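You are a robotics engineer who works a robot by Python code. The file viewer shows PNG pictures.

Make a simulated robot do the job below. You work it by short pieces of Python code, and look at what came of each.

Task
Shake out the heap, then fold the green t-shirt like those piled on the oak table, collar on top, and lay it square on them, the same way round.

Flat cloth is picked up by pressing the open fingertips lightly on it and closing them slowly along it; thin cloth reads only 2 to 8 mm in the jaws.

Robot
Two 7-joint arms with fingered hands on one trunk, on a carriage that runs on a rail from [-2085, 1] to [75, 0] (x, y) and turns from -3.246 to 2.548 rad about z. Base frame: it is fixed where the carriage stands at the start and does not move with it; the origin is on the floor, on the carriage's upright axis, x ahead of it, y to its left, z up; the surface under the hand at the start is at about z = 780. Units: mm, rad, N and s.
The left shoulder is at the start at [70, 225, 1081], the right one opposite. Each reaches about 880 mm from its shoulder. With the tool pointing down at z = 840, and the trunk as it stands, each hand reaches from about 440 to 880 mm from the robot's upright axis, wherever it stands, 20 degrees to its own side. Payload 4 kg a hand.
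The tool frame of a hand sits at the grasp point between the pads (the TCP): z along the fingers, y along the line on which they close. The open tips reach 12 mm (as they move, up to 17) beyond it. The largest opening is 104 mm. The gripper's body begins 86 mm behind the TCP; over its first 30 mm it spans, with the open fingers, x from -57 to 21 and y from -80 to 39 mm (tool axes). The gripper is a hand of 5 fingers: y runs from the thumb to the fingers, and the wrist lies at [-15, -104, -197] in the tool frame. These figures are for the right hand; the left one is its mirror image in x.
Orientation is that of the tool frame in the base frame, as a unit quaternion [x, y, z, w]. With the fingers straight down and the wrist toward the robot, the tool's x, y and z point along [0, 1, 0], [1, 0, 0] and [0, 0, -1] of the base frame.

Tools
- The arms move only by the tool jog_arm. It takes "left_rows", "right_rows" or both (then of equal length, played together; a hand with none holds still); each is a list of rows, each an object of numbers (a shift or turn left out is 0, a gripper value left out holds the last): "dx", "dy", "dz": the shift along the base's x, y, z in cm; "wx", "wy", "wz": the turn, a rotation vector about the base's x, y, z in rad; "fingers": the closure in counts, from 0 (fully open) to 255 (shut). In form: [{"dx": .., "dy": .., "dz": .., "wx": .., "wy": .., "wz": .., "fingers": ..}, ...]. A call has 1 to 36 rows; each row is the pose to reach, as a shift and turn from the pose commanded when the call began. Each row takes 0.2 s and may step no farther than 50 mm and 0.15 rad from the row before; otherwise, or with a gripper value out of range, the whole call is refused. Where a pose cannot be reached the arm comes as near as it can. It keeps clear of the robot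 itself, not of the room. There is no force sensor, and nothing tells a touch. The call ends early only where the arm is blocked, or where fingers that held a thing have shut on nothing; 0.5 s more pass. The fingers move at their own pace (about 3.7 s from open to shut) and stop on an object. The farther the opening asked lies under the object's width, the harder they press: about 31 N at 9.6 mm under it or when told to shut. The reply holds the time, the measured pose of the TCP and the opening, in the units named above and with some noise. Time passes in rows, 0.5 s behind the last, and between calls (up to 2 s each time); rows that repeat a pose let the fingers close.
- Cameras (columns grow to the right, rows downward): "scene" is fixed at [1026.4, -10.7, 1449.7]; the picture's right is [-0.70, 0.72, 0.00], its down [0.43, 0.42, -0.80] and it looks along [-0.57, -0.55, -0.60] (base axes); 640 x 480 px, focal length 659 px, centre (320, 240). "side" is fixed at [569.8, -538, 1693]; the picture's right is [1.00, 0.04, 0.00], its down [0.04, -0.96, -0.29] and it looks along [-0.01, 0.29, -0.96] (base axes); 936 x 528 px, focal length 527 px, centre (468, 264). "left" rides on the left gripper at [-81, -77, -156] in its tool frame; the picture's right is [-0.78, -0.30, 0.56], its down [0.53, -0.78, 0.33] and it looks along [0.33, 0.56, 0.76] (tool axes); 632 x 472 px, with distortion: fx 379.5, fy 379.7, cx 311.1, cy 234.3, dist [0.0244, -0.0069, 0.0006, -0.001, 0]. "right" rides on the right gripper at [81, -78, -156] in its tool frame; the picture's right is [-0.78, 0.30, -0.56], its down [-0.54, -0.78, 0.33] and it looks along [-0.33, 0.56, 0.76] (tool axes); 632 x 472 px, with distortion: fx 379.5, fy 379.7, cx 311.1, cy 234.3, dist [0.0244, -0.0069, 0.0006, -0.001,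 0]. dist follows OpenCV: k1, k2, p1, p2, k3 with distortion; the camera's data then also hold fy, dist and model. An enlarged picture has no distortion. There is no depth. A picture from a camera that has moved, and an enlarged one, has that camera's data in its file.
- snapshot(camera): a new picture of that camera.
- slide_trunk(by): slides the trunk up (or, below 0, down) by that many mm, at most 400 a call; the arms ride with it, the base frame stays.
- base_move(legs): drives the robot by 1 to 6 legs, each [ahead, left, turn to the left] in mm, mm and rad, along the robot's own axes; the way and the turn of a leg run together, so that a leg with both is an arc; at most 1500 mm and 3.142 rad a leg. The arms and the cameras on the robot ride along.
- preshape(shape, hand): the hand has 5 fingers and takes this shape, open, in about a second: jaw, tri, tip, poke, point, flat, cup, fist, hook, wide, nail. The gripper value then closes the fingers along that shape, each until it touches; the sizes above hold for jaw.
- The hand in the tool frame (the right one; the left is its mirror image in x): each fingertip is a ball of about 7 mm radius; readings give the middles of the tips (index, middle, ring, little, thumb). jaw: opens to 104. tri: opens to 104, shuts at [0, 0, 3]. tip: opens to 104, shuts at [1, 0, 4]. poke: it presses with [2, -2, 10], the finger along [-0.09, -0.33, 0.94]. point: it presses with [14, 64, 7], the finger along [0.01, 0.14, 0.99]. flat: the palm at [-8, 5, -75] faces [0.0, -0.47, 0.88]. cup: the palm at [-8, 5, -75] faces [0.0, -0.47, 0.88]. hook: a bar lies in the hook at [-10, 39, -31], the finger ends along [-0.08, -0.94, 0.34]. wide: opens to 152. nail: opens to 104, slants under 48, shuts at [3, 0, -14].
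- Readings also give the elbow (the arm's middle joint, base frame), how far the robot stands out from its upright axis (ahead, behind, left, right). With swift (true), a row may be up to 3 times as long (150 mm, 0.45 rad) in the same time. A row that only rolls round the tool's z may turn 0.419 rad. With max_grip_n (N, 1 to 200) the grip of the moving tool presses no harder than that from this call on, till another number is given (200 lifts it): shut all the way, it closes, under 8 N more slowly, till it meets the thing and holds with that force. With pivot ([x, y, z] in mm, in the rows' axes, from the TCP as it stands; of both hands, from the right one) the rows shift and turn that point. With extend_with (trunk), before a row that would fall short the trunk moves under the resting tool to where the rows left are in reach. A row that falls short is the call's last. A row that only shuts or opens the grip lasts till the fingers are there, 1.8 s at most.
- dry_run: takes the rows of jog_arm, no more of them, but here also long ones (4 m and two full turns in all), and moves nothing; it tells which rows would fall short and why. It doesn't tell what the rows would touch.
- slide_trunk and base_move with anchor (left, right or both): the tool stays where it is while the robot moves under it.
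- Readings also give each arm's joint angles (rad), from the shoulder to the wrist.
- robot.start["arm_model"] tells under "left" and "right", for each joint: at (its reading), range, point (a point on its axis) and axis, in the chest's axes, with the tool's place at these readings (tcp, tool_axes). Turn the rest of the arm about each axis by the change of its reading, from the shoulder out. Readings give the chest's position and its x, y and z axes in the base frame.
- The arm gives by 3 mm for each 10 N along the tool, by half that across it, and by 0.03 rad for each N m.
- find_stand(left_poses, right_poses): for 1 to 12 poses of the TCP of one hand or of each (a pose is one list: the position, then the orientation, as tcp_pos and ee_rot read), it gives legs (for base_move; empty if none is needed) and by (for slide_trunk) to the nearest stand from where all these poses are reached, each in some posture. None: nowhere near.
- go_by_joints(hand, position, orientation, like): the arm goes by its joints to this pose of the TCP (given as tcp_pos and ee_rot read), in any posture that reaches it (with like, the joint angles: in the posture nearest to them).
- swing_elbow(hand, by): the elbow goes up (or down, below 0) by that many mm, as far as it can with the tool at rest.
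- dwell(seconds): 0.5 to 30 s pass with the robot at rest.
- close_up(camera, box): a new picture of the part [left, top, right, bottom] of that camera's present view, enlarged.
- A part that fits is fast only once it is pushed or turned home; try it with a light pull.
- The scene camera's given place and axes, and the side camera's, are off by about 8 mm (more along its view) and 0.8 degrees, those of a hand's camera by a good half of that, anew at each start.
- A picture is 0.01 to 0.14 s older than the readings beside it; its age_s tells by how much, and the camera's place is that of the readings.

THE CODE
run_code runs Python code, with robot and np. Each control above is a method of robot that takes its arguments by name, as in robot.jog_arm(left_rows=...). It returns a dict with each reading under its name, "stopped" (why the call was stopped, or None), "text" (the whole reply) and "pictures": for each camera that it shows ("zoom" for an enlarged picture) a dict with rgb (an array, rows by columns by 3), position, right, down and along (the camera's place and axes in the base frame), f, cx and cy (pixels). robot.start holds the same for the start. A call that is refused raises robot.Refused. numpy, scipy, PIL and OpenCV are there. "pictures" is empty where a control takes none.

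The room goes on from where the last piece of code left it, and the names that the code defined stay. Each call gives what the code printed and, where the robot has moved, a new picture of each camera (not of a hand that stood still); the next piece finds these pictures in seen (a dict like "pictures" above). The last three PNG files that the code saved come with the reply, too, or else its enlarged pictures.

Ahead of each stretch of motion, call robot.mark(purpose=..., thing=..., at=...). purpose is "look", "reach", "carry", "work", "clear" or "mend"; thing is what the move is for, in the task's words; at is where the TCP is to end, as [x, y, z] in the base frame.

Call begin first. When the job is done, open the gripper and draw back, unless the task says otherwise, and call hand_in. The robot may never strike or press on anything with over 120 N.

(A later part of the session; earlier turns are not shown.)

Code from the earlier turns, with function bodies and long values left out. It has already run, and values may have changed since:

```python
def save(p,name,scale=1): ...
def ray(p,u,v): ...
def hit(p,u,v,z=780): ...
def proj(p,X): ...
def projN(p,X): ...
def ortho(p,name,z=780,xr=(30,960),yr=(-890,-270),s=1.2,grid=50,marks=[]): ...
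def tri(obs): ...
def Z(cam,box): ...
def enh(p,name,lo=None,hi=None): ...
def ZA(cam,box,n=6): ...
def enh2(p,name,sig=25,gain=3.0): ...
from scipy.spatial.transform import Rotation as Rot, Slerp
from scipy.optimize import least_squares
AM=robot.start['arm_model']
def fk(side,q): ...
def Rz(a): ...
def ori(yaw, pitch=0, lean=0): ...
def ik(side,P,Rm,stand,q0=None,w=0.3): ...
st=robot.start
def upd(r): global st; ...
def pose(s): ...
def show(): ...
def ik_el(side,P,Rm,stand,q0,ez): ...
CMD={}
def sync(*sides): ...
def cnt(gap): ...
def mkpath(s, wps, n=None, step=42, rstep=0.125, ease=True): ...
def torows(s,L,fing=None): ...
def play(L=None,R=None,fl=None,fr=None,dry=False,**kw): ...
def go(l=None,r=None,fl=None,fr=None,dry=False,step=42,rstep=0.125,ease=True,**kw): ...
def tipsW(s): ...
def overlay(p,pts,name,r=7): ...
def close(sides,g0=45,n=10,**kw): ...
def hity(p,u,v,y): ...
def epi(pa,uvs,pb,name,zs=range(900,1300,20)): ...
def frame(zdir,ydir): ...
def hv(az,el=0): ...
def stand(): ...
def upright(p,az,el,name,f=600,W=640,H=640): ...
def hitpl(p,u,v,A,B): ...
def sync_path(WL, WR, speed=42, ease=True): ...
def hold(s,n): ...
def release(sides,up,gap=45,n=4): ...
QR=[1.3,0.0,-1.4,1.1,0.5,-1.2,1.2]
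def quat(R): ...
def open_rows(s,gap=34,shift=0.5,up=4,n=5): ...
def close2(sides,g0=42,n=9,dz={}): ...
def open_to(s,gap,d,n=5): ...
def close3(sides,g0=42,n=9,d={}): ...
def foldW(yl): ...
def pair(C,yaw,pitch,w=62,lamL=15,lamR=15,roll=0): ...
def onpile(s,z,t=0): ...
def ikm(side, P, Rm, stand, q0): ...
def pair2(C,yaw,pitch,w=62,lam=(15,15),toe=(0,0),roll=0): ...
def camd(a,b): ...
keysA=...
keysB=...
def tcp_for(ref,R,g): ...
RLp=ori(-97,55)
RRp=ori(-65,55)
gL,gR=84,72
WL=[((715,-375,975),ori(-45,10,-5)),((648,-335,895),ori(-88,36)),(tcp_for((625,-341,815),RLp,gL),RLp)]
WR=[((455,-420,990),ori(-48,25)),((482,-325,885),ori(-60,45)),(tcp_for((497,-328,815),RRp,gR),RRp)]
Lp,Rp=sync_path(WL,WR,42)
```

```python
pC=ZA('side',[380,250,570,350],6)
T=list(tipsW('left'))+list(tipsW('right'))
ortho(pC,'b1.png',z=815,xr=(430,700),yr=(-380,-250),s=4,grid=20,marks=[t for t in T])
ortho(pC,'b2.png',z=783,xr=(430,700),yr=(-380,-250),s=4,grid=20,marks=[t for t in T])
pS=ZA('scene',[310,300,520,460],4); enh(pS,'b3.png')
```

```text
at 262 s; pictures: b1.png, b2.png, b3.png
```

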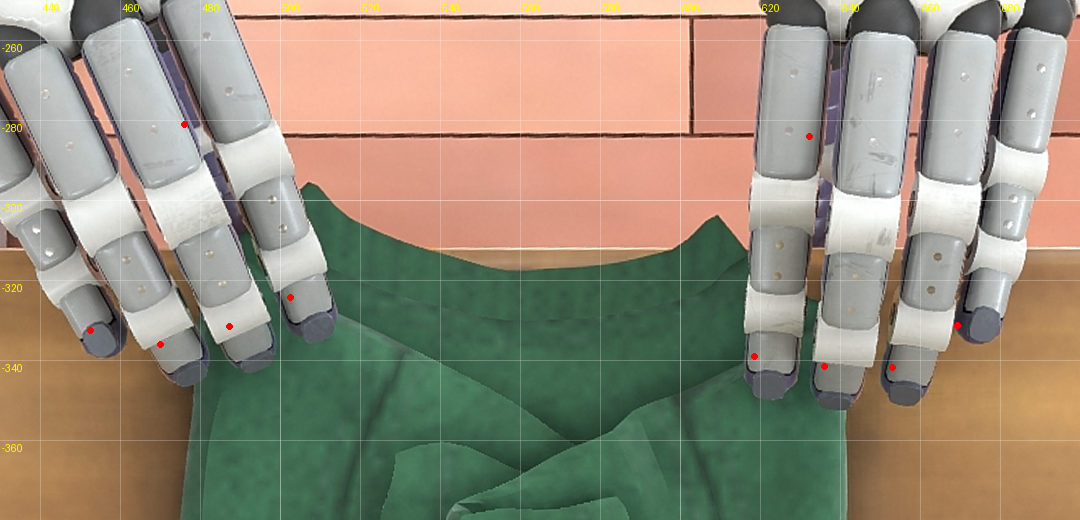

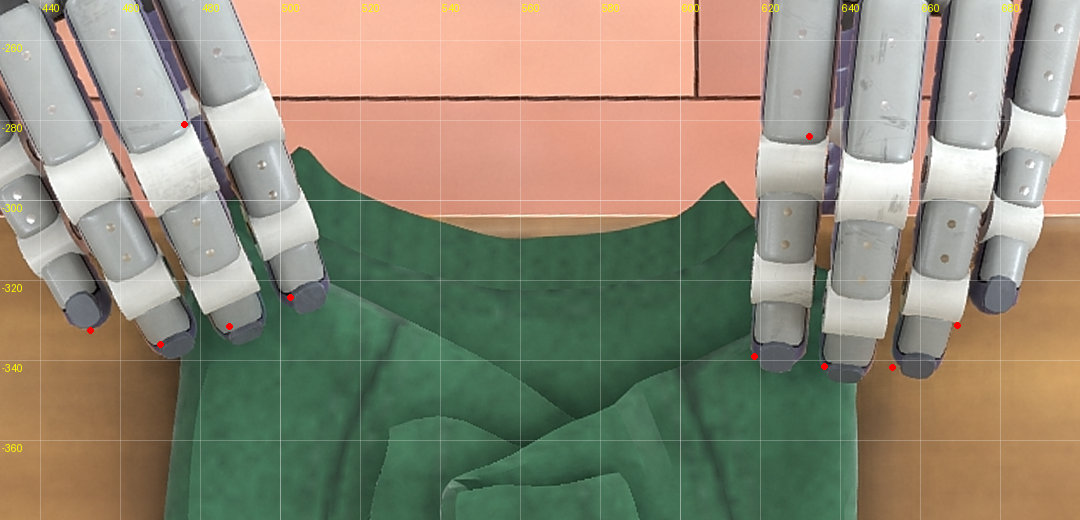

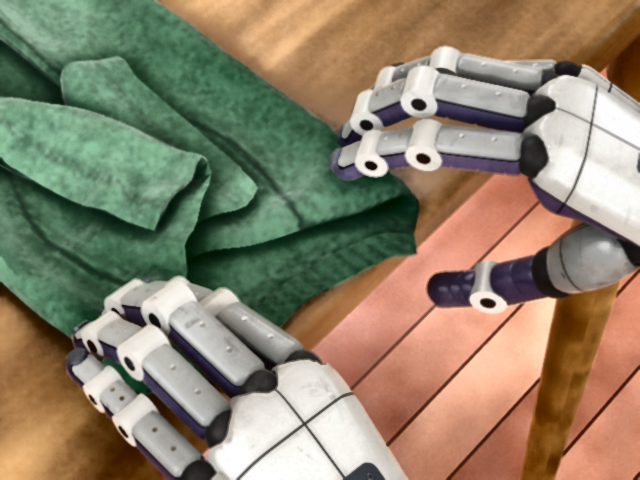

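```python
robot.mark(purpose='work',thing='green t-shirt (slide the shoulders over the table edge)',at=[558,-278,750])
def refpath(pts,R,g): return [(tcp_for(p,R,g),R) for p in pts]
aL=np.array([620,-341,787.]); aR=np.array([497,-328,787.]); bL=np.array([620,-301,787.]); bR=np.array([497,-299,787.])
ts=[0.12,0.32,0.54,0.76,0.92,1.0]
Lp=refpath([aL+[1.5,0,14],aL+[0,0,4],aL]+[aL+(bL-aL)*t for t in ts],RLp,gL)
Rp=refpath([aR+[0,0,14],aR+[0,0,4],aR]+[aR+(bR-aR)*t for t in ts],RRp,gR)
r=play(Lp,Rp,cnt(gL),cnt(gR))
print(tipsW('left').round(1)); print(tipsW('right').round(1))
pC=ZA('side',[380,240,570,350],4)
ortho(pC,'b2.png',z=783,xr=(430,700),yr=(-380,-230),s=4,grid=20)
```

```text
left at [ 623.6 -297.4  750.6] err [ -0.2 -27.6   2. ] rot err 0.005 gap 85.5
right at [ 485.7 -298.8  754.6] err [  0.5 -25.2   1.1] rot err 0.003 gap 74.7
[[ 614.1 -328.1  789.4]
 [ 630.  -331.   790.1]
 [ 647.5 -329.9  791.6]
 [ 663.9 -319.4  800.2]
 [ 627.1 -272.1  707.4]]
[[ 503.1 -323.6  788.6]
 [ 488.  -329.5  788.1]
 [ 470.2 -333.3  790.7]
 [ 452.6 -329.6  797.6]
 [ 476.3 -278.5  716.8]]
at 264 s; pictures: scene, right, left, side, b2.png
```

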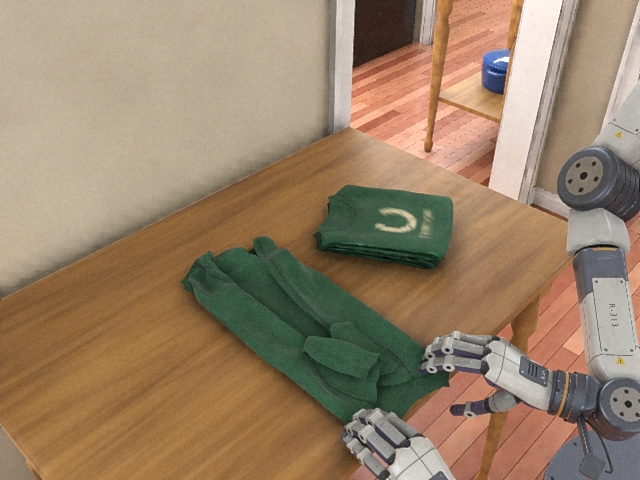

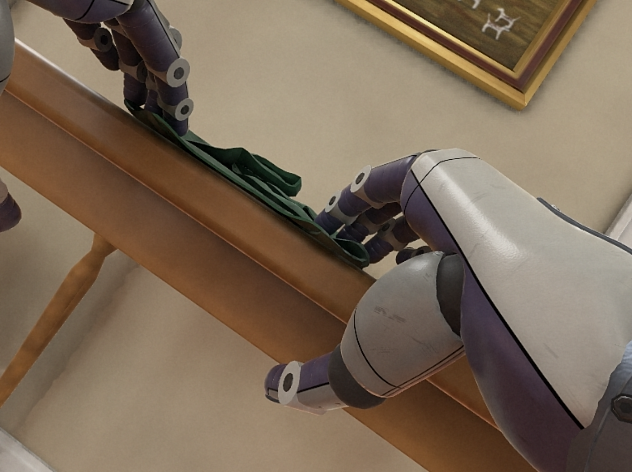

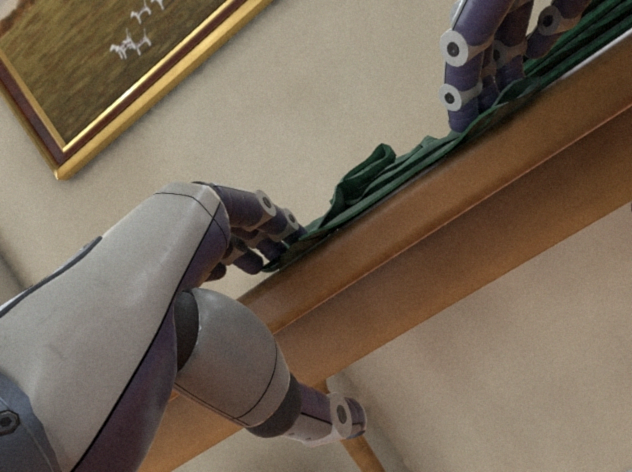

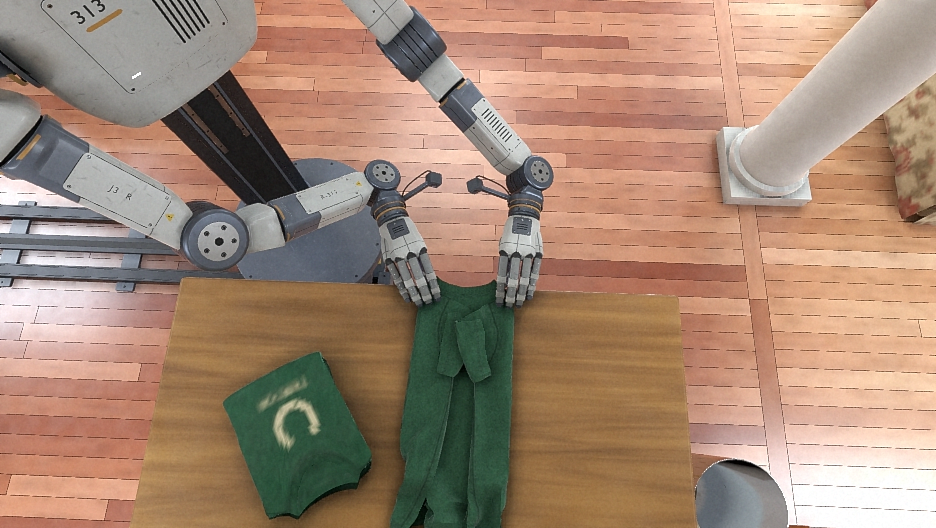

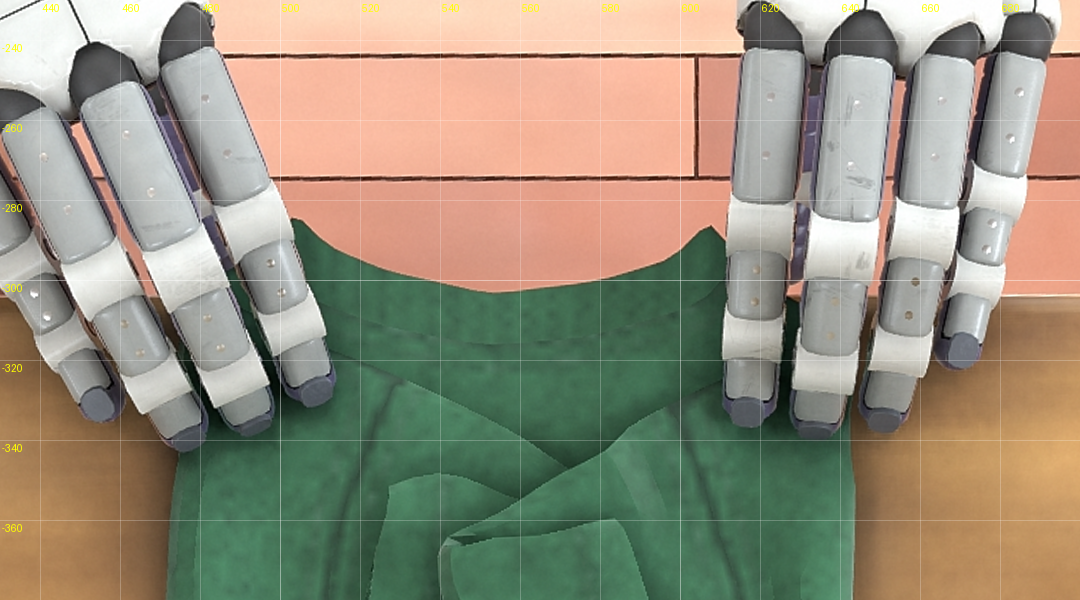

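```python
print(r['text']); show()
```

```text
t: 263.5
left_tcp_pos: [623.6, -297.4, 750.6]
left_ee_rot: [0.884, -0.056, -0.028, 0.462]
left_finger_gap: 85.5
left_shape: jaw
left_fingertips: [[-5.5, 49.9, 3.8], [10.6, 51.0, 4.2], [27.9, 50.3, 0.6], [42.8, 50.2, -14.5], [0.2, -50.0, 3.7]]
left_joint angles: [0.367, 0.302, -0.241, 0.817, 2.264, -1.068, -2.077]
left_elbow: [444.0, 98.0, 923.0]
right_tcp_pos: [485.7, -298.8, 754.6]
right_ee_rot: [0.866, 0.191, 0.101, 0.451]
right_finger_gap: 74.7
right_shape: jaw
right_fingertips: [[5.4, 45.0, 5.0], [-10.8, 44.0, 4.4], [-28.5, 43.8, -0.4], [-42.9, 43.3, -13.3], [0.0, -43.8, 3.3]]
right_joint angles: [0.581, -0.176, -1.772, 0.942, -0.784, -1.831, 2.056]
right_elbow: [160.0, -276.0, 942.0]
right hand out of reach, approached as far as the arm can: row 5 (row 5: the arm would meet the robot's body; short by 6.0 mm and 0.0 rad)
left joints allow a turn about the tool's z of: [1.396, -1.571]
right joints allow a turn about the tool's z of: [0.0, -3.316]
trunk travel left (down, up): [-715.0, 225.0]
robot x, y, heading: [74.9, -3.1, -0.74]
stands out: [660.0, 1840.0, 400.0, 1700.0]
chest position: [74.7, 0.1, 1220.8]
chest axes: [[0.7375, -0.6754, 0.0006], [0.6754, 0.7375, 0.0003], [-0.0006, 0.0001, 1.0]]
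t 263.5
left_tcp_pos [623.6, -297.4, 750.6]
left_ee_rot [0.884, -0.056, -0.028, 0.462]
left_finger_gap 85.5
left_joint angles [0.367, 0.302, -0.241, 0.817, 2.264, -1.068, -2.077]
left_elbow [444.0, 98.0, 923.0]
right_tcp_pos [485.7, -298.8, 754.6]
right_ee_rot [0.866, 0.191, 0.101, 0.451]
right_finger_gap 74.7
right_joint angles [0.581, -0.176, -1.772, 0.942, -0.784, -1.831, 2.056]
right_elbow [160.0, -276.0, 942.0]
robot x, y, heading [74.9, -3.1, -0.74]
chest position [74.7, 0.1, 1220.8]
at 264 s; pictures: none, as the robot has not moved
```

```python
sync()
# keep the pressing offset in the commanded pose
print(CMD['left'][0],CMD['right'][0])
for yaw,pit in [(-60,55),(-55,55),(-50,55),(-55,50),(-50,50),(-45,50)]:
    R=ori(yaw,pit); sl=Slerp([0,1],Rot.from_matrix([RRp,R]))
    a=np.array([497,-326,787.]); rows=[(tcp_for(a+(bR-a)*t,sl(t).as_matrix(),gR),sl(t).as_matrix()) for t in (0.25,0.5,0.75,1)]
    rows+=[(tcp_for(bR+[0,5,3],R,0),R)]
    t=robot.dry_run(right_rows=torows('right',rows))['text']
    print(yaw,pit,t.split('\n')[0][:200])
```

```text
[ 623.6 -297.4  750.6] [ 485.7 -298.8  754.6]
-60 55 every row is in reach
-55 55 every row is in reach
-50 55 every row is in reach
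-55 50 every row is in reach
-50 50 every row is in reach
-45 50 every row is in reach
at 264 s; pictures: scene, side
```

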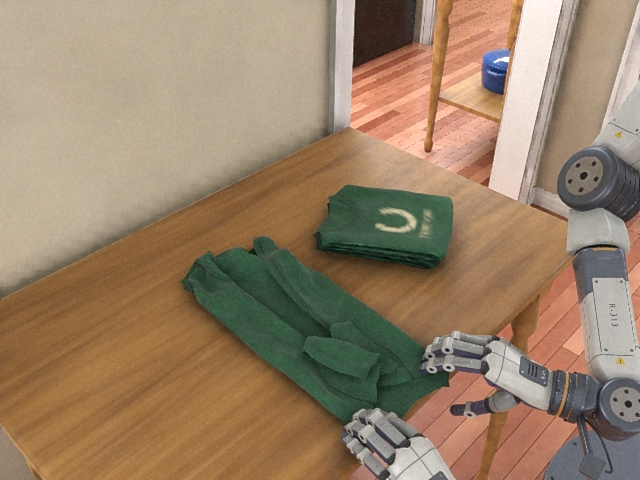

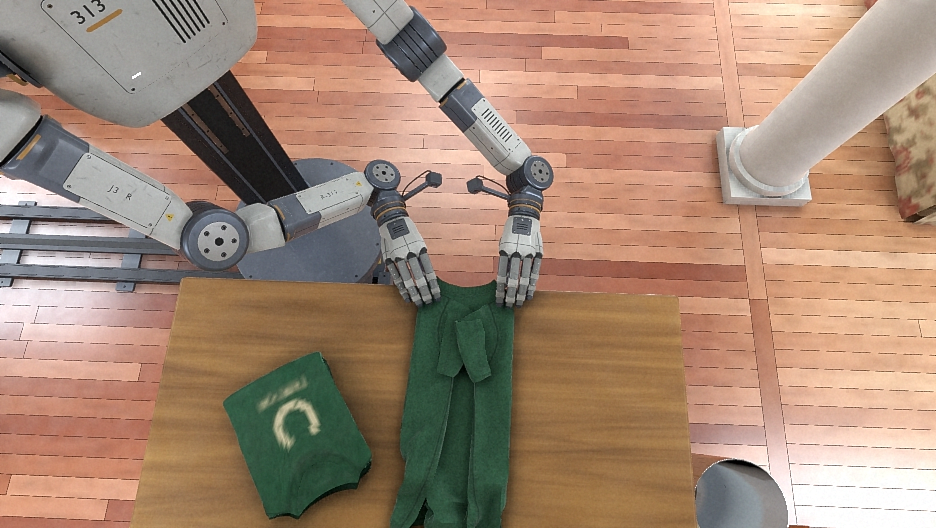

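```python
print(robot.dry_run(left_rows=[{'dx':0}],right_rows=[{'dx':0}])['text'])
print(tipsW('left').round(1)); print(tipsW('right').round(1))
```

```text
every row is in reach
left fingertips at the last pose, as now bent (base frame): [[615.0, -328.0, 787.0], [631.0, -330.0, 787.0], [649.0, -328.0, 789.0], [665.0, -318.0, 798.0], [627.0, -270.0, 706.0]]
right fingertips at the last pose, as now bent (base frame): [[503.0, -322.0, 787.0], [488.0, -329.0, 787.0], [471.0, -333.0, 790.0], [453.0, -330.0, 797.0], [476.0, -278.0, 716.0]]
[[ 614.1 -328.1  789.4]
 [ 630.  -331.   790.1]
 [ 647.5 -329.9  791.6]
 [ 663.9 -319.4  800.2]
 [ 627.1 -272.1  707.4]]
[[ 503.1 -323.6  788.6]
 [ 488.  -329.5  788.1]
 [ 470.2 -333.3  790.7]
 [ 452.6 -329.6  797.6]
 [ 476.3 -278.5  716.8]]
at 264 s; pictures: scene, side
```

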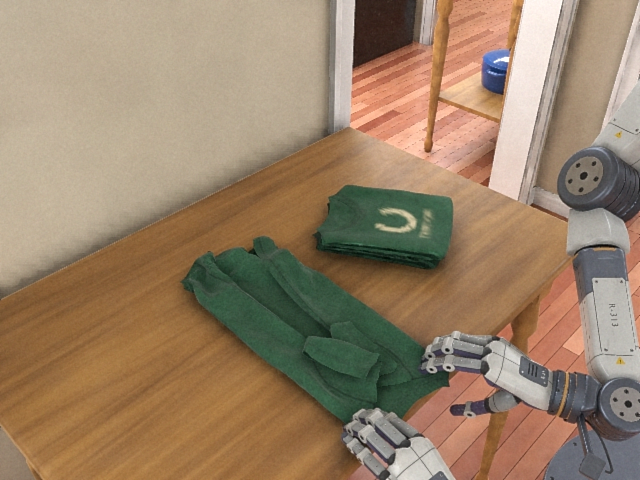

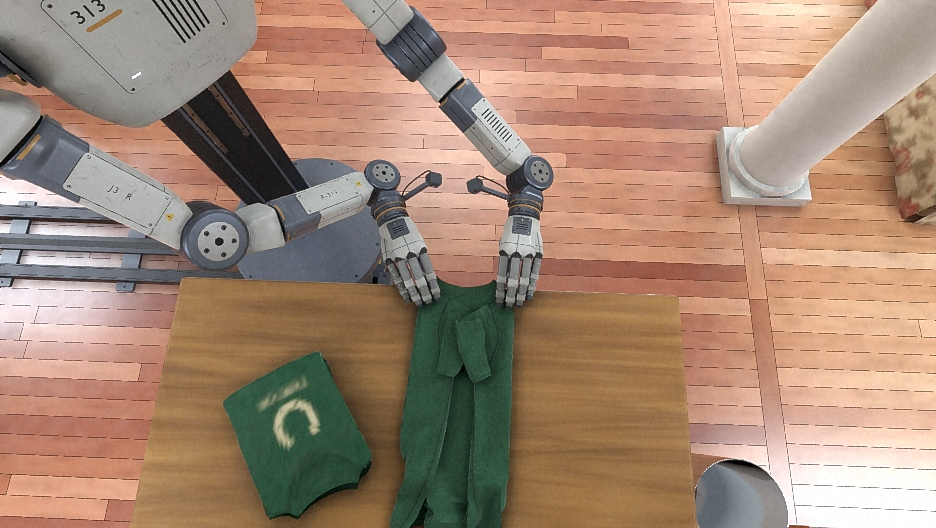

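```python
aL=np.array([620,-328.2,787.]); aR=np.array([497,-324.5,787.])
CMD['left']=(tcp_for(aL,RLp,gL),RLp); CMD['right']=(tcp_for(aR,RRp,gR),RRp)
RR2=ori(-57,53); sl=Slerp([0,1],Rot.from_matrix([RRp,RR2]))
bL=np.array([620,-301,787.]); bR=np.array([497,-299,786.3])
ts=[0.15,0.4,0.65,0.88,1.0]
Lp=refpath([aL+(bL-aL)*t for t in ts],RLp,gL)
Rp=[(tcp_for(aR+(bR-aR)*t+[0,0,-0.5*(1-t)],sl(min(1,t*1.3)).as_matrix(),gR),sl(min(1,t*1.3)).as_matrix()) for t in ts]
t=robot.dry_run(left_rows=torows('left',Lp),right_rows=torows('right',Rp))['text']; print(t)
if t.startswith('every row'):
    r=play(Lp,Rp,cnt(gL),cnt(gR))
    print(tipsW('left').round(1)); print(tipsW('right').round(1))
    pC=ZA('side',[380,240,570,350],4)
    ortho(pC,'b2.png',z=783,xr=(430,700),yr=(-380,-230),s=4,grid=20)
```

```text
every row is in reach
left fingertips at the last pose, as now bent (base frame): [[615.0, -300.0, 787.0], [631.0, -302.0, 787.0], [649.0, -301.0, 789.0], [665.0, -291.0, 798.0], [627.0, -243.0, 706.0]]
right fingertips at the last pose, as now bent (base frame): [[503.0, -295.0, 787.0], [489.0, -305.0, 787.0], [473.0, -311.0, 789.0], [455.0, -311.0, 797.0], [469.0, -254.0, 717.0]]
left at [ 624.3 -269.9  751.2] err [ 0.5 -0.1  2.6] rot err 0.008 gap 83.1
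right at [ 481.5 -274.4  756.2] err [0.4 0.2 2.4] rot err 0.007 gap 73.2
[[ 614.6 -300.6  788.4]
 [ 630.3 -302.2  789.4]
 [ 648.2 -302.2  792.3]
 [ 664.6 -291.7  800.9]
 [ 627.8 -244.8  708. ]]
[[ 502.7 -295.9  788.6]
 [ 487.5 -305.1  788.5]
 [ 471.4 -311.7  791.4]
 [ 453.5 -310.6  798.7]
 [ 468.9 -254.5  719.2]]
at 266 s; pictures: scene, right, left, side, b2.png
```

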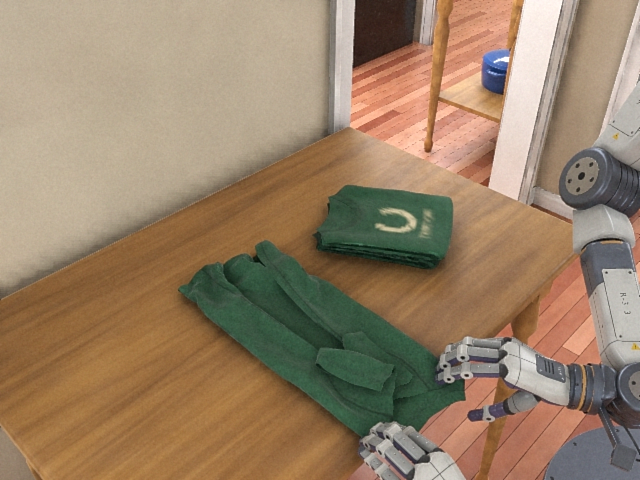

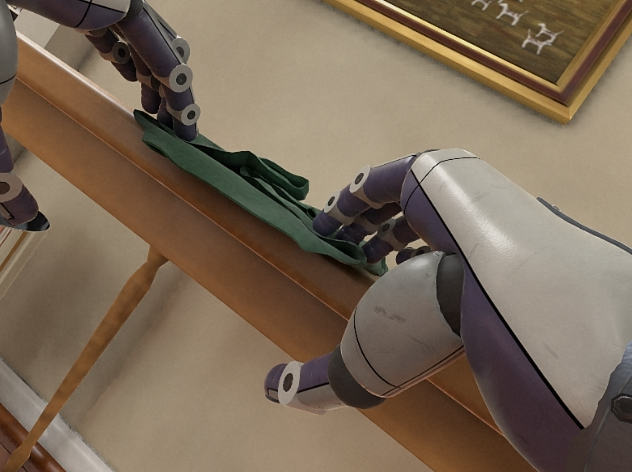

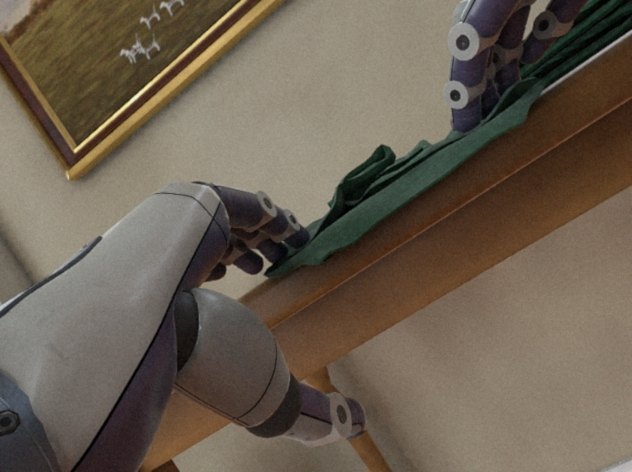

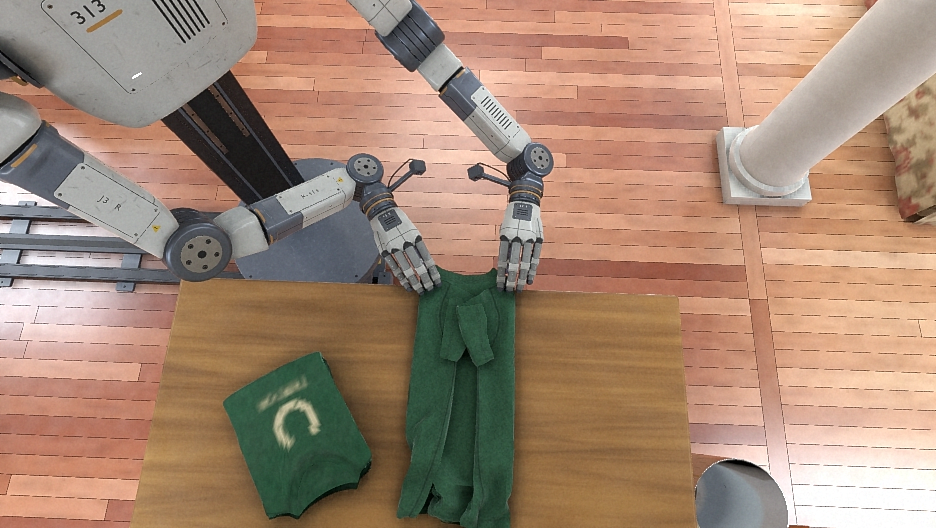

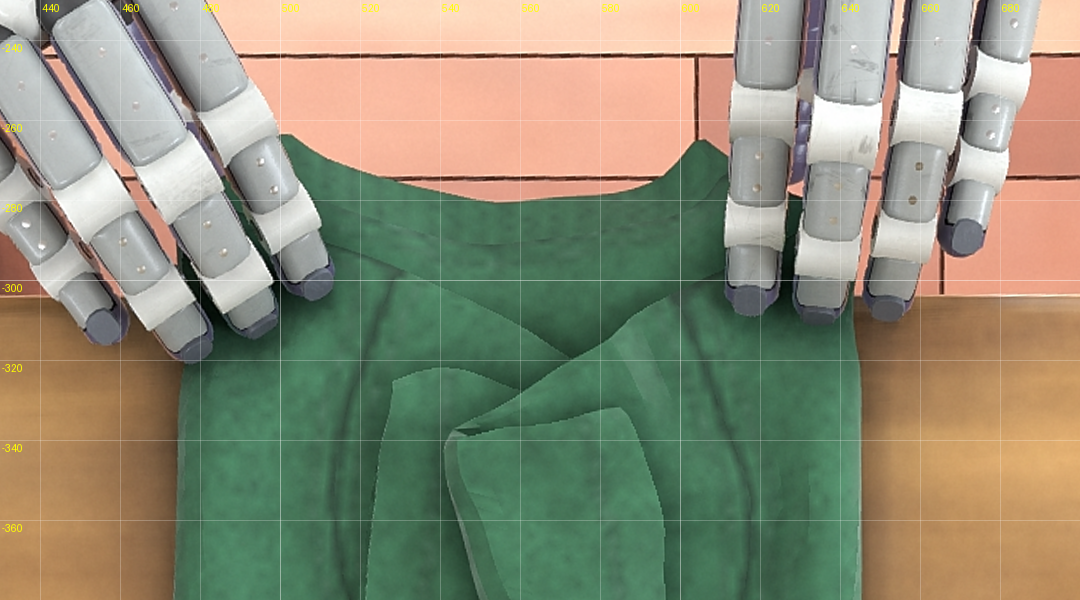

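```python
robot.mark(purpose='reach',thing='green t-shirt (pinch both shoulders)',at=[558,-290,786])
n=17; Lp=[];Rp=[];fL=[];fR=[]
for i in range(1,n+3):
    t=min(1,i/n); e=np.clip((t-0.72)/0.28,0,1); a=min(1,i/3)
    d=np.array([0,2*a+4*e,0.8*a+3*e])
    Lp.append((tcp_for(bL+d+[0,1*a,0],RLp,gL*(1-t)),RLp)); fL.append(cnt(gL*(1-t)))
    Rp.append((tcp_for(bR+d,RR2,gR*(1-t)),RR2)); fR.append(cnt(gR*(1-t)))
t=robot.dry_run(left_rows=torows('left',Lp),right_rows=torows('right',Rp))['text']; print(t.split('\n')[0])
if t.startswith('every row'):
    r=play(Lp,Rp,fL,fR)
    print(tipsW('left').round(1)); print(tipsW('right').round(1))
    enh(ZA('left',[220,190,420,340],3),'b1.png'); enh(ZA('right',[220,190,420,340],3),'b2.png'); enh(ZA('scene',[340,310,520,460],3),'b3.png')
```

```text
every row is in reach
left at [ 621.1 -286.3  789.4] err [0.2 0.4 2.6] rot err 0.006 gap 0.0
right at [ 494.1 -286.3  788.5] err [1.2 0.4 2.2] rot err 0.005 gap 6.9
[[ 611.3 -292.4  790.9]
 [ 629.6 -296.4  792.7]
 [ 648.5 -289.7  788.7]
 [ 664.5 -283.2  798.2]
 [ 622.2 -284.8  782.4]]
[[ 505.2 -292.5  795.3]
 [ 489.8 -299.8  795.1]
 [ 473.9 -305.4  792.9]
 [ 455.4 -306.5  802.8]
 [ 494.5 -285.1  787.6]]
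at 270 s; pictures: scene, right, left, side, b1.png, b2.png, b3.png
```

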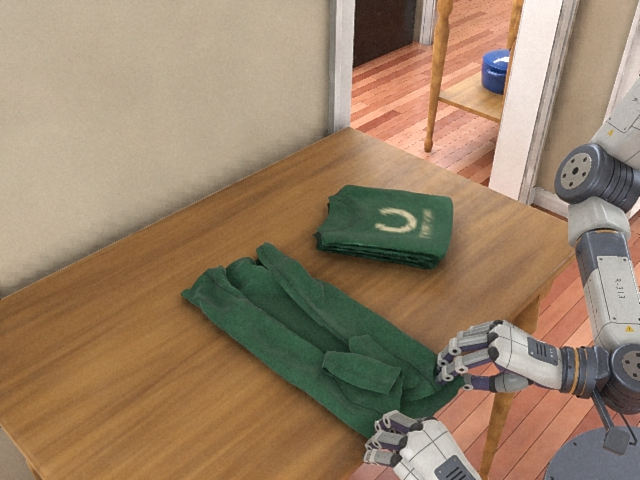

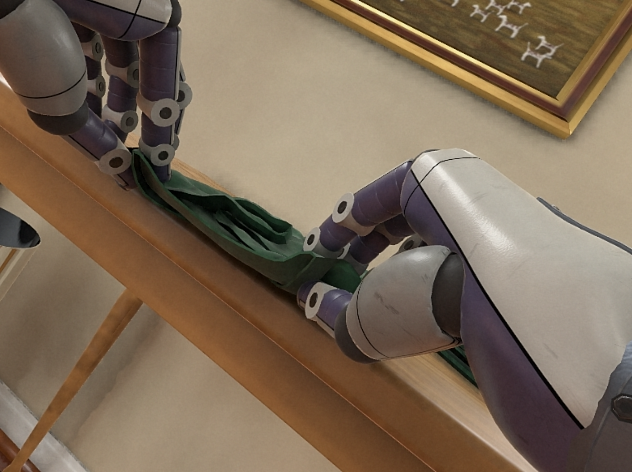

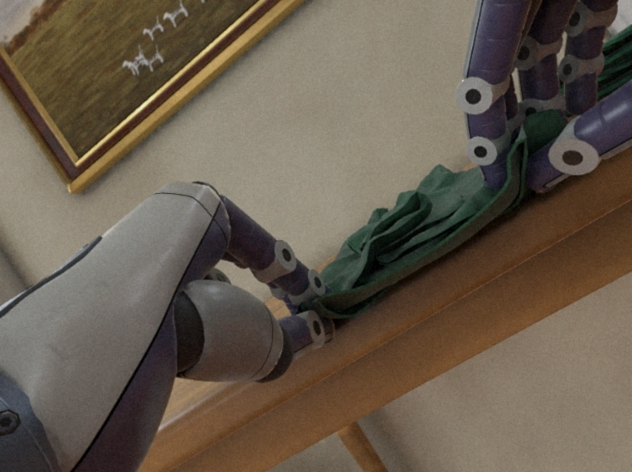

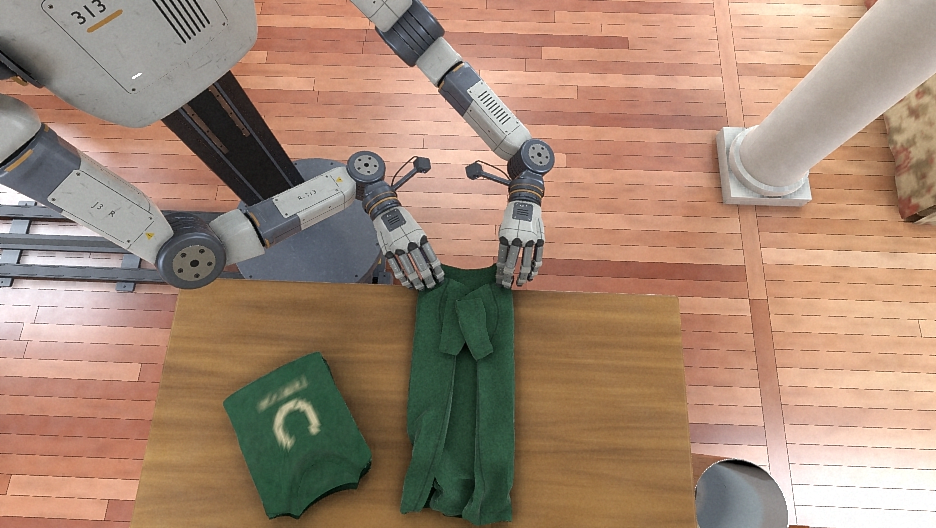

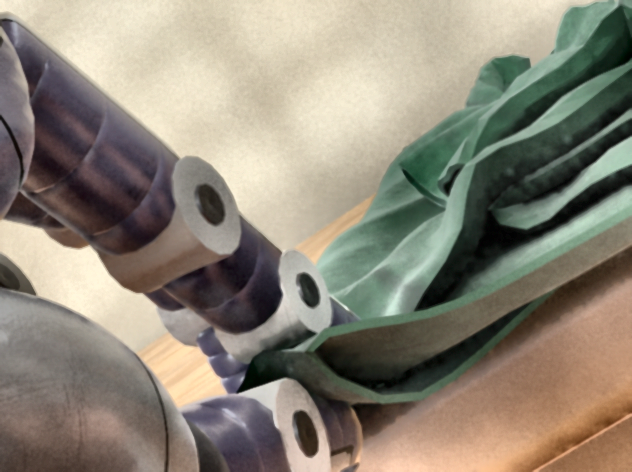

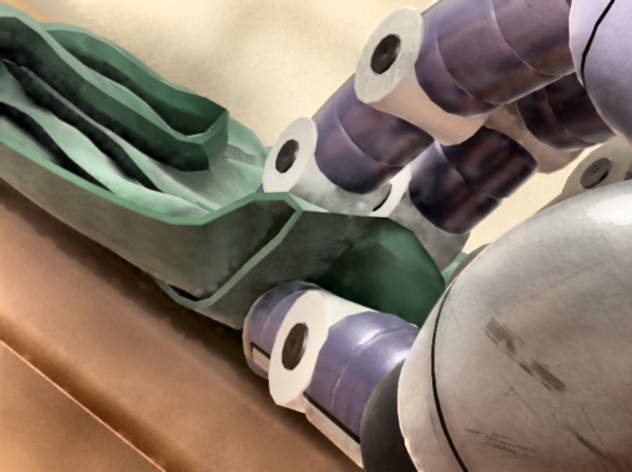

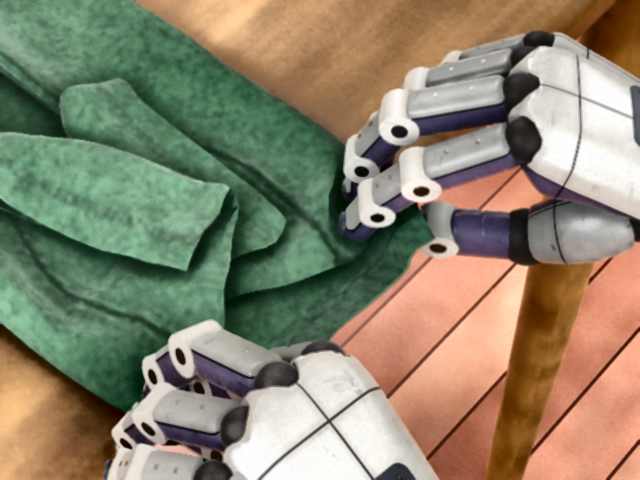

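```python
K=[pair2((558,-295,830),-90,50,w=63.5,lam=(1,1),toe=(6,31)),
   pair2((562,-325,920),-88,40,w=63,lam=(6,6),toe=(2,24)),
   pair2((570,-385,1040),-82,25,w=63,lam=(12,14),toe=(0,12))]
WL=[k[0] for k in K]; WR=[k[1] for k in K]
Lp,Rp=sync_path(WL,WR,[22,30,32]); print(len(Lp),min(camd(a,b)[1] for a,b in zip(Lp,Rp)))
t=robot.dry_run(left_rows=torows('left',Lp),right_rows=torows('right',Rp))['text']; print(t.split('\n')[0])
if t.startswith('every row'):
    robot.mark(purpose='carry',thing='green t-shirt',at=[570,-385,1040])
    r=play(Lp,Rp,255,255); show()
```

```text
11 69
every row is in reach
left at [ 633.  -375.5 1039.6] err [ 0.6  0.7 -0.4] rot err 0.007 gap 0.0
right at [ 508.2 -393.2 1040.7] err [0.6 0.6 0.7] rot err 0.005 gap 3.3
t 272.9
left_tcp_pos [633.0, -375.5, 1039.6]
left_ee_rot [0.971, 0.047, -0.087, 0.219]
left_finger_gap 0.0
left_joint angles [1.044, 0.702, -0.923, 1.553, 1.426, -0.759, -0.079]
left_elbow [595.0, 110.0, 1094.0]
right_tcp_pos [508.2, -393.2, 1040.7]
right_ee_rot [0.949, 0.196, 0.156, 0.19]
right_finger_gap 3.3
right_joint angles [0.782, 0.049, -0.93, 1.888, -0.37, -1.838, 1.232]
right_elbow [158.0, -381.0, 987.0]
robot x, y, heading [74.9, -3.1, -0.74]
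chest position [75.2, -0.3, 1220.0]
at 273 s; pictures: scene, right, left, side
```

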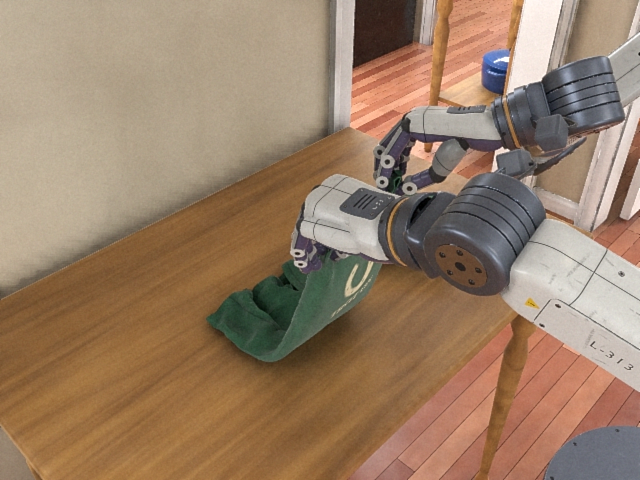

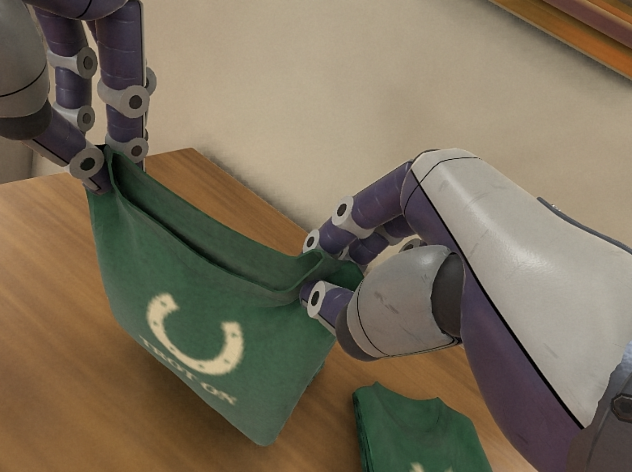

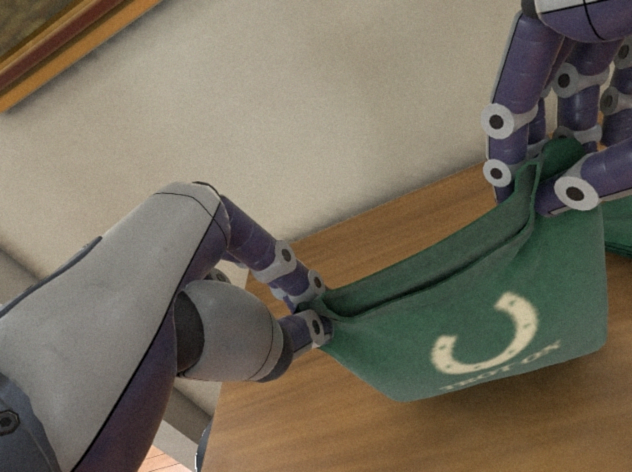

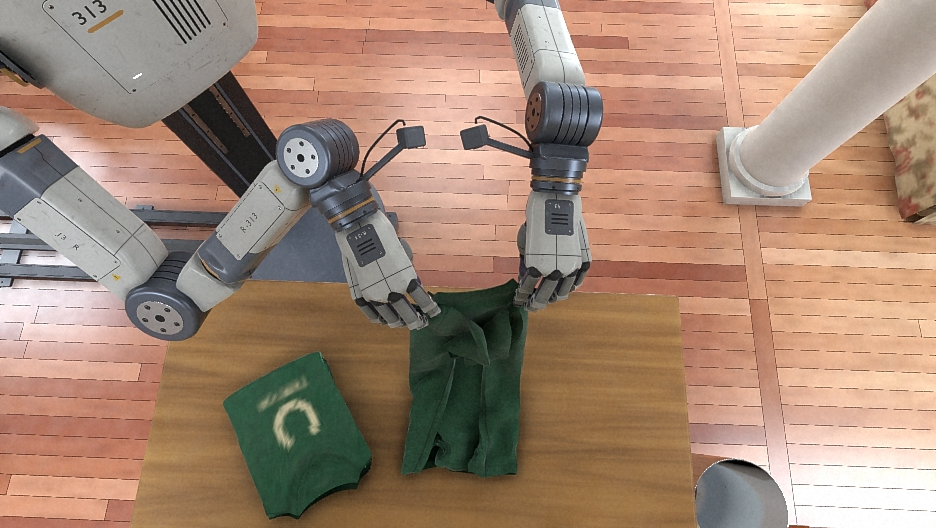

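```python
pC=ZA('side',[360,270,570,490],5); enh(pC,'b1.png')
pS=ZA('scene',[190,230,400,380],5); enh(pS,'b2.png')
ortho(pC,'b3.png',z=785,xr=(430,700),yr=(-640,-400),s=3.5,grid=20)
```

```text
at 274 s; pictures: b1.png, b2.png, b3.png
```

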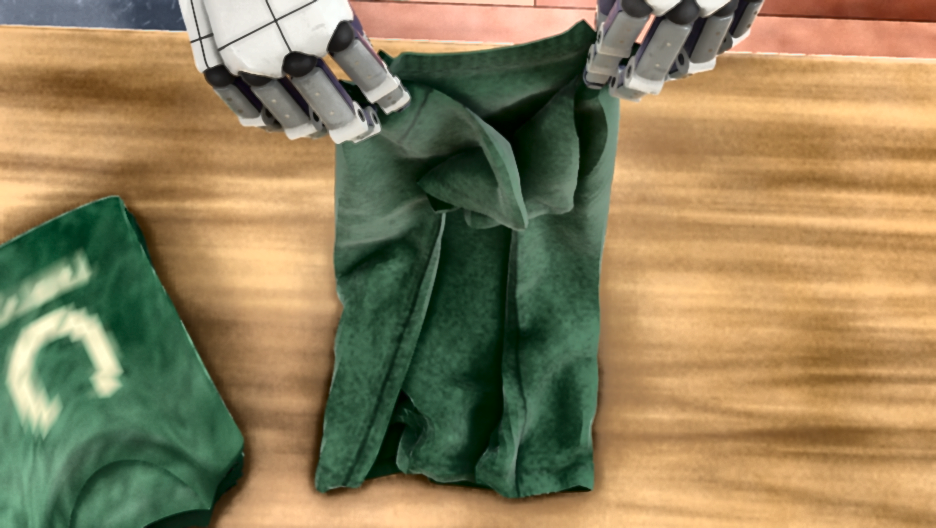

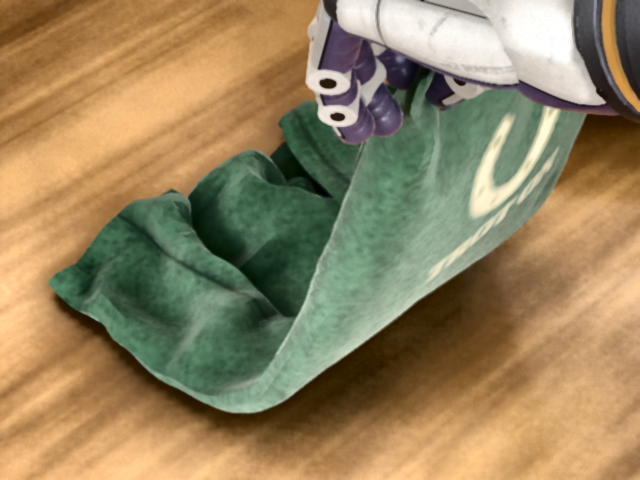

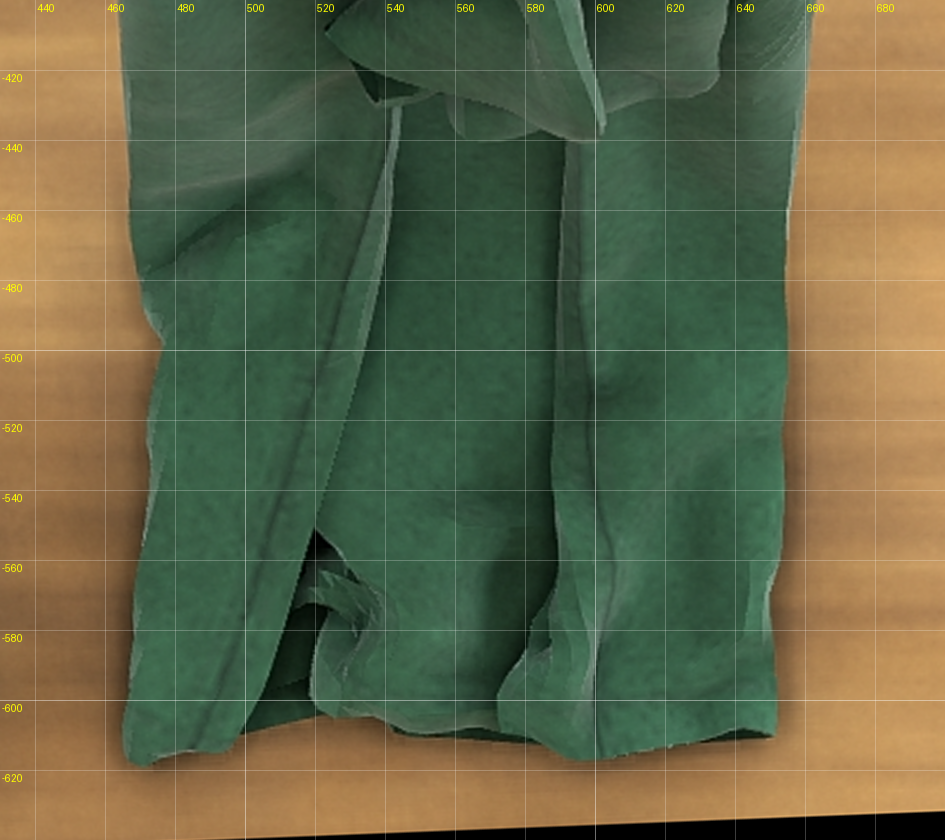

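```python
def dr(K):
    WL=[k[0] for k in K]; WR=[k[1] for k in K]
    t=robot.dry_run(left_rows=torows('left',WL),right_rows=torows('right',WR))['text']
    return [camd(*k)[1] for k in K],'\n'.join(l for l in t.split('\n') if 'fingertips' not in l)
for y,z,p,toe in [(-272,1040,25,(0,16)),(-245,1010,25,(0,16)),(-245,1010,25,(0,26)),(-245,1010,35,(0,26))]:
    K=[pair2((562,-320,1030),-88,25,w=63,lam=(12,14),toe=(0,14)),pair2((558,y,z),-90,p,w=63,lam=(12,12),toe=toe),
       pair2((560,-290,980),-90,10,w=63,lam=(15,16),toe=(0,12)),pair2((562,-370,955),-90,-10,w=63,lam=(17,18),toe=(0,6)),
       pair2((561,-440,885),-90,-22,w=63,lam=(17,18),toe=(0,0)),pair2((556,-465,815),-90,-26,w=63,lam=(17,18),toe=(0,0))]
    print(y,z,p,toe,*dr(K))
S=stand()
ql,qr=st['left_joint angles'],st['right_joint angles']
for A,B in K:
    a=ikm('left',*A,S,ql); b=ikm('right',*B,S,qr); ql,qr=a[0],b[0]; print('L',*a,'R',*b)
```

```text
-272 1040 25 (0, 16) [74, 74, 76, 70, 65, 65] left hand would fall short: row 5, 6 (row 5: the arm is stretched; short by 25.0 mm and 0.052 rad; no clear posture reaches the last pose from here; with extend_with the robot looks for a place from which the rows are in reach)
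-245 1010 25 (0, 16) [74, 74, 76, 70, 65, 65] left hand would fall short: row 5, 6 (row 5: the arm is stretched; short by 25.0 mm and 0.052 rad; no clear posture reaches the last pose from here; with extend_with the robot looks for a place from which the rows are in reach)
-245 1010 25 (0, 26) [74, 100, 76, 70, 65, 65] left hand would fall short: row 5, 6 (row 5: the arm is stretched; short by 25.0 mm and 0.052 rad; no clear posture reaches the last pose from here; with extend_with the robot looks for a place from which the rows are in reach)
-245 1010 35 (0, 26) [74, 108, 76, 70, 65, 65] left hand would fall short: row 5, 6 (row 5: the arm is stretched; short by 25.0 mm and 0.052 rad; no clear posture reaches the last pose from here; with extend_with the robot looks for a place from which the rows are in reach)
L [ 0.94  0.83 -0.84  1.65  1.63 -0.8  -0.3 ] 0.0 0.86 [ 590.  160. 1088.] R [ 0.52 -0.24 -0.88  1.88 -0.81 -1.83  1.06] 0.2 0.16 [ 168. -259.  943.]
L [ 0.61  1.02 -0.65  1.78  2.   -0.64 -0.72] 0.0 0.74 [ 559.  246. 1075.] R [ 0.43 -0.21 -1.14  1.89 -0.94 -1.76  1.12] 0.1 0.19 [ 142. -247.  925.]
L [ 0.98  0.8  -0.9   1.56  1.62 -1.03 -0.27] 0.0 0.96 [ 593.  146. 1091.] R [ 0.46 -0.29 -0.84  1.83 -0.68 -1.9   1.21] 0.4 0.11 [ 164. -234.  937.]
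L [ 1.24  0.4  -1.09  1.02  1.51 -1.31 -0.22] 0.0 0.7 [ 5.830e+02 -1.000e+00  1.124e+03] R [ 0.56 -0.2  -0.53  1.74 -0.28 -1.92  1.28] 0.3 0.09 [ 170. -285.  950.]
L [ 1.37 -0.09 -1.46  0.15  1.77 -1.25 -0.52] 17.4 0.11 [ 488. -142. 1157.] R [ 0.84  0.26 -0.88  1.52  0.49 -1.66  1.8 ] 0.1 0.34 [ 115. -440. 1007.]
L [ 1.28 -0.14 -1.48  0.13  1.72 -1.09 -0.49] 46.8 0.1 [ 471. -146. 1126.] R [ 0.77  0.28 -0.86  1.36  0.52 -1.47  1.72] 0.0 0.54 [  99. -434.  992.]
at 274 s; pictures: scene, side
```

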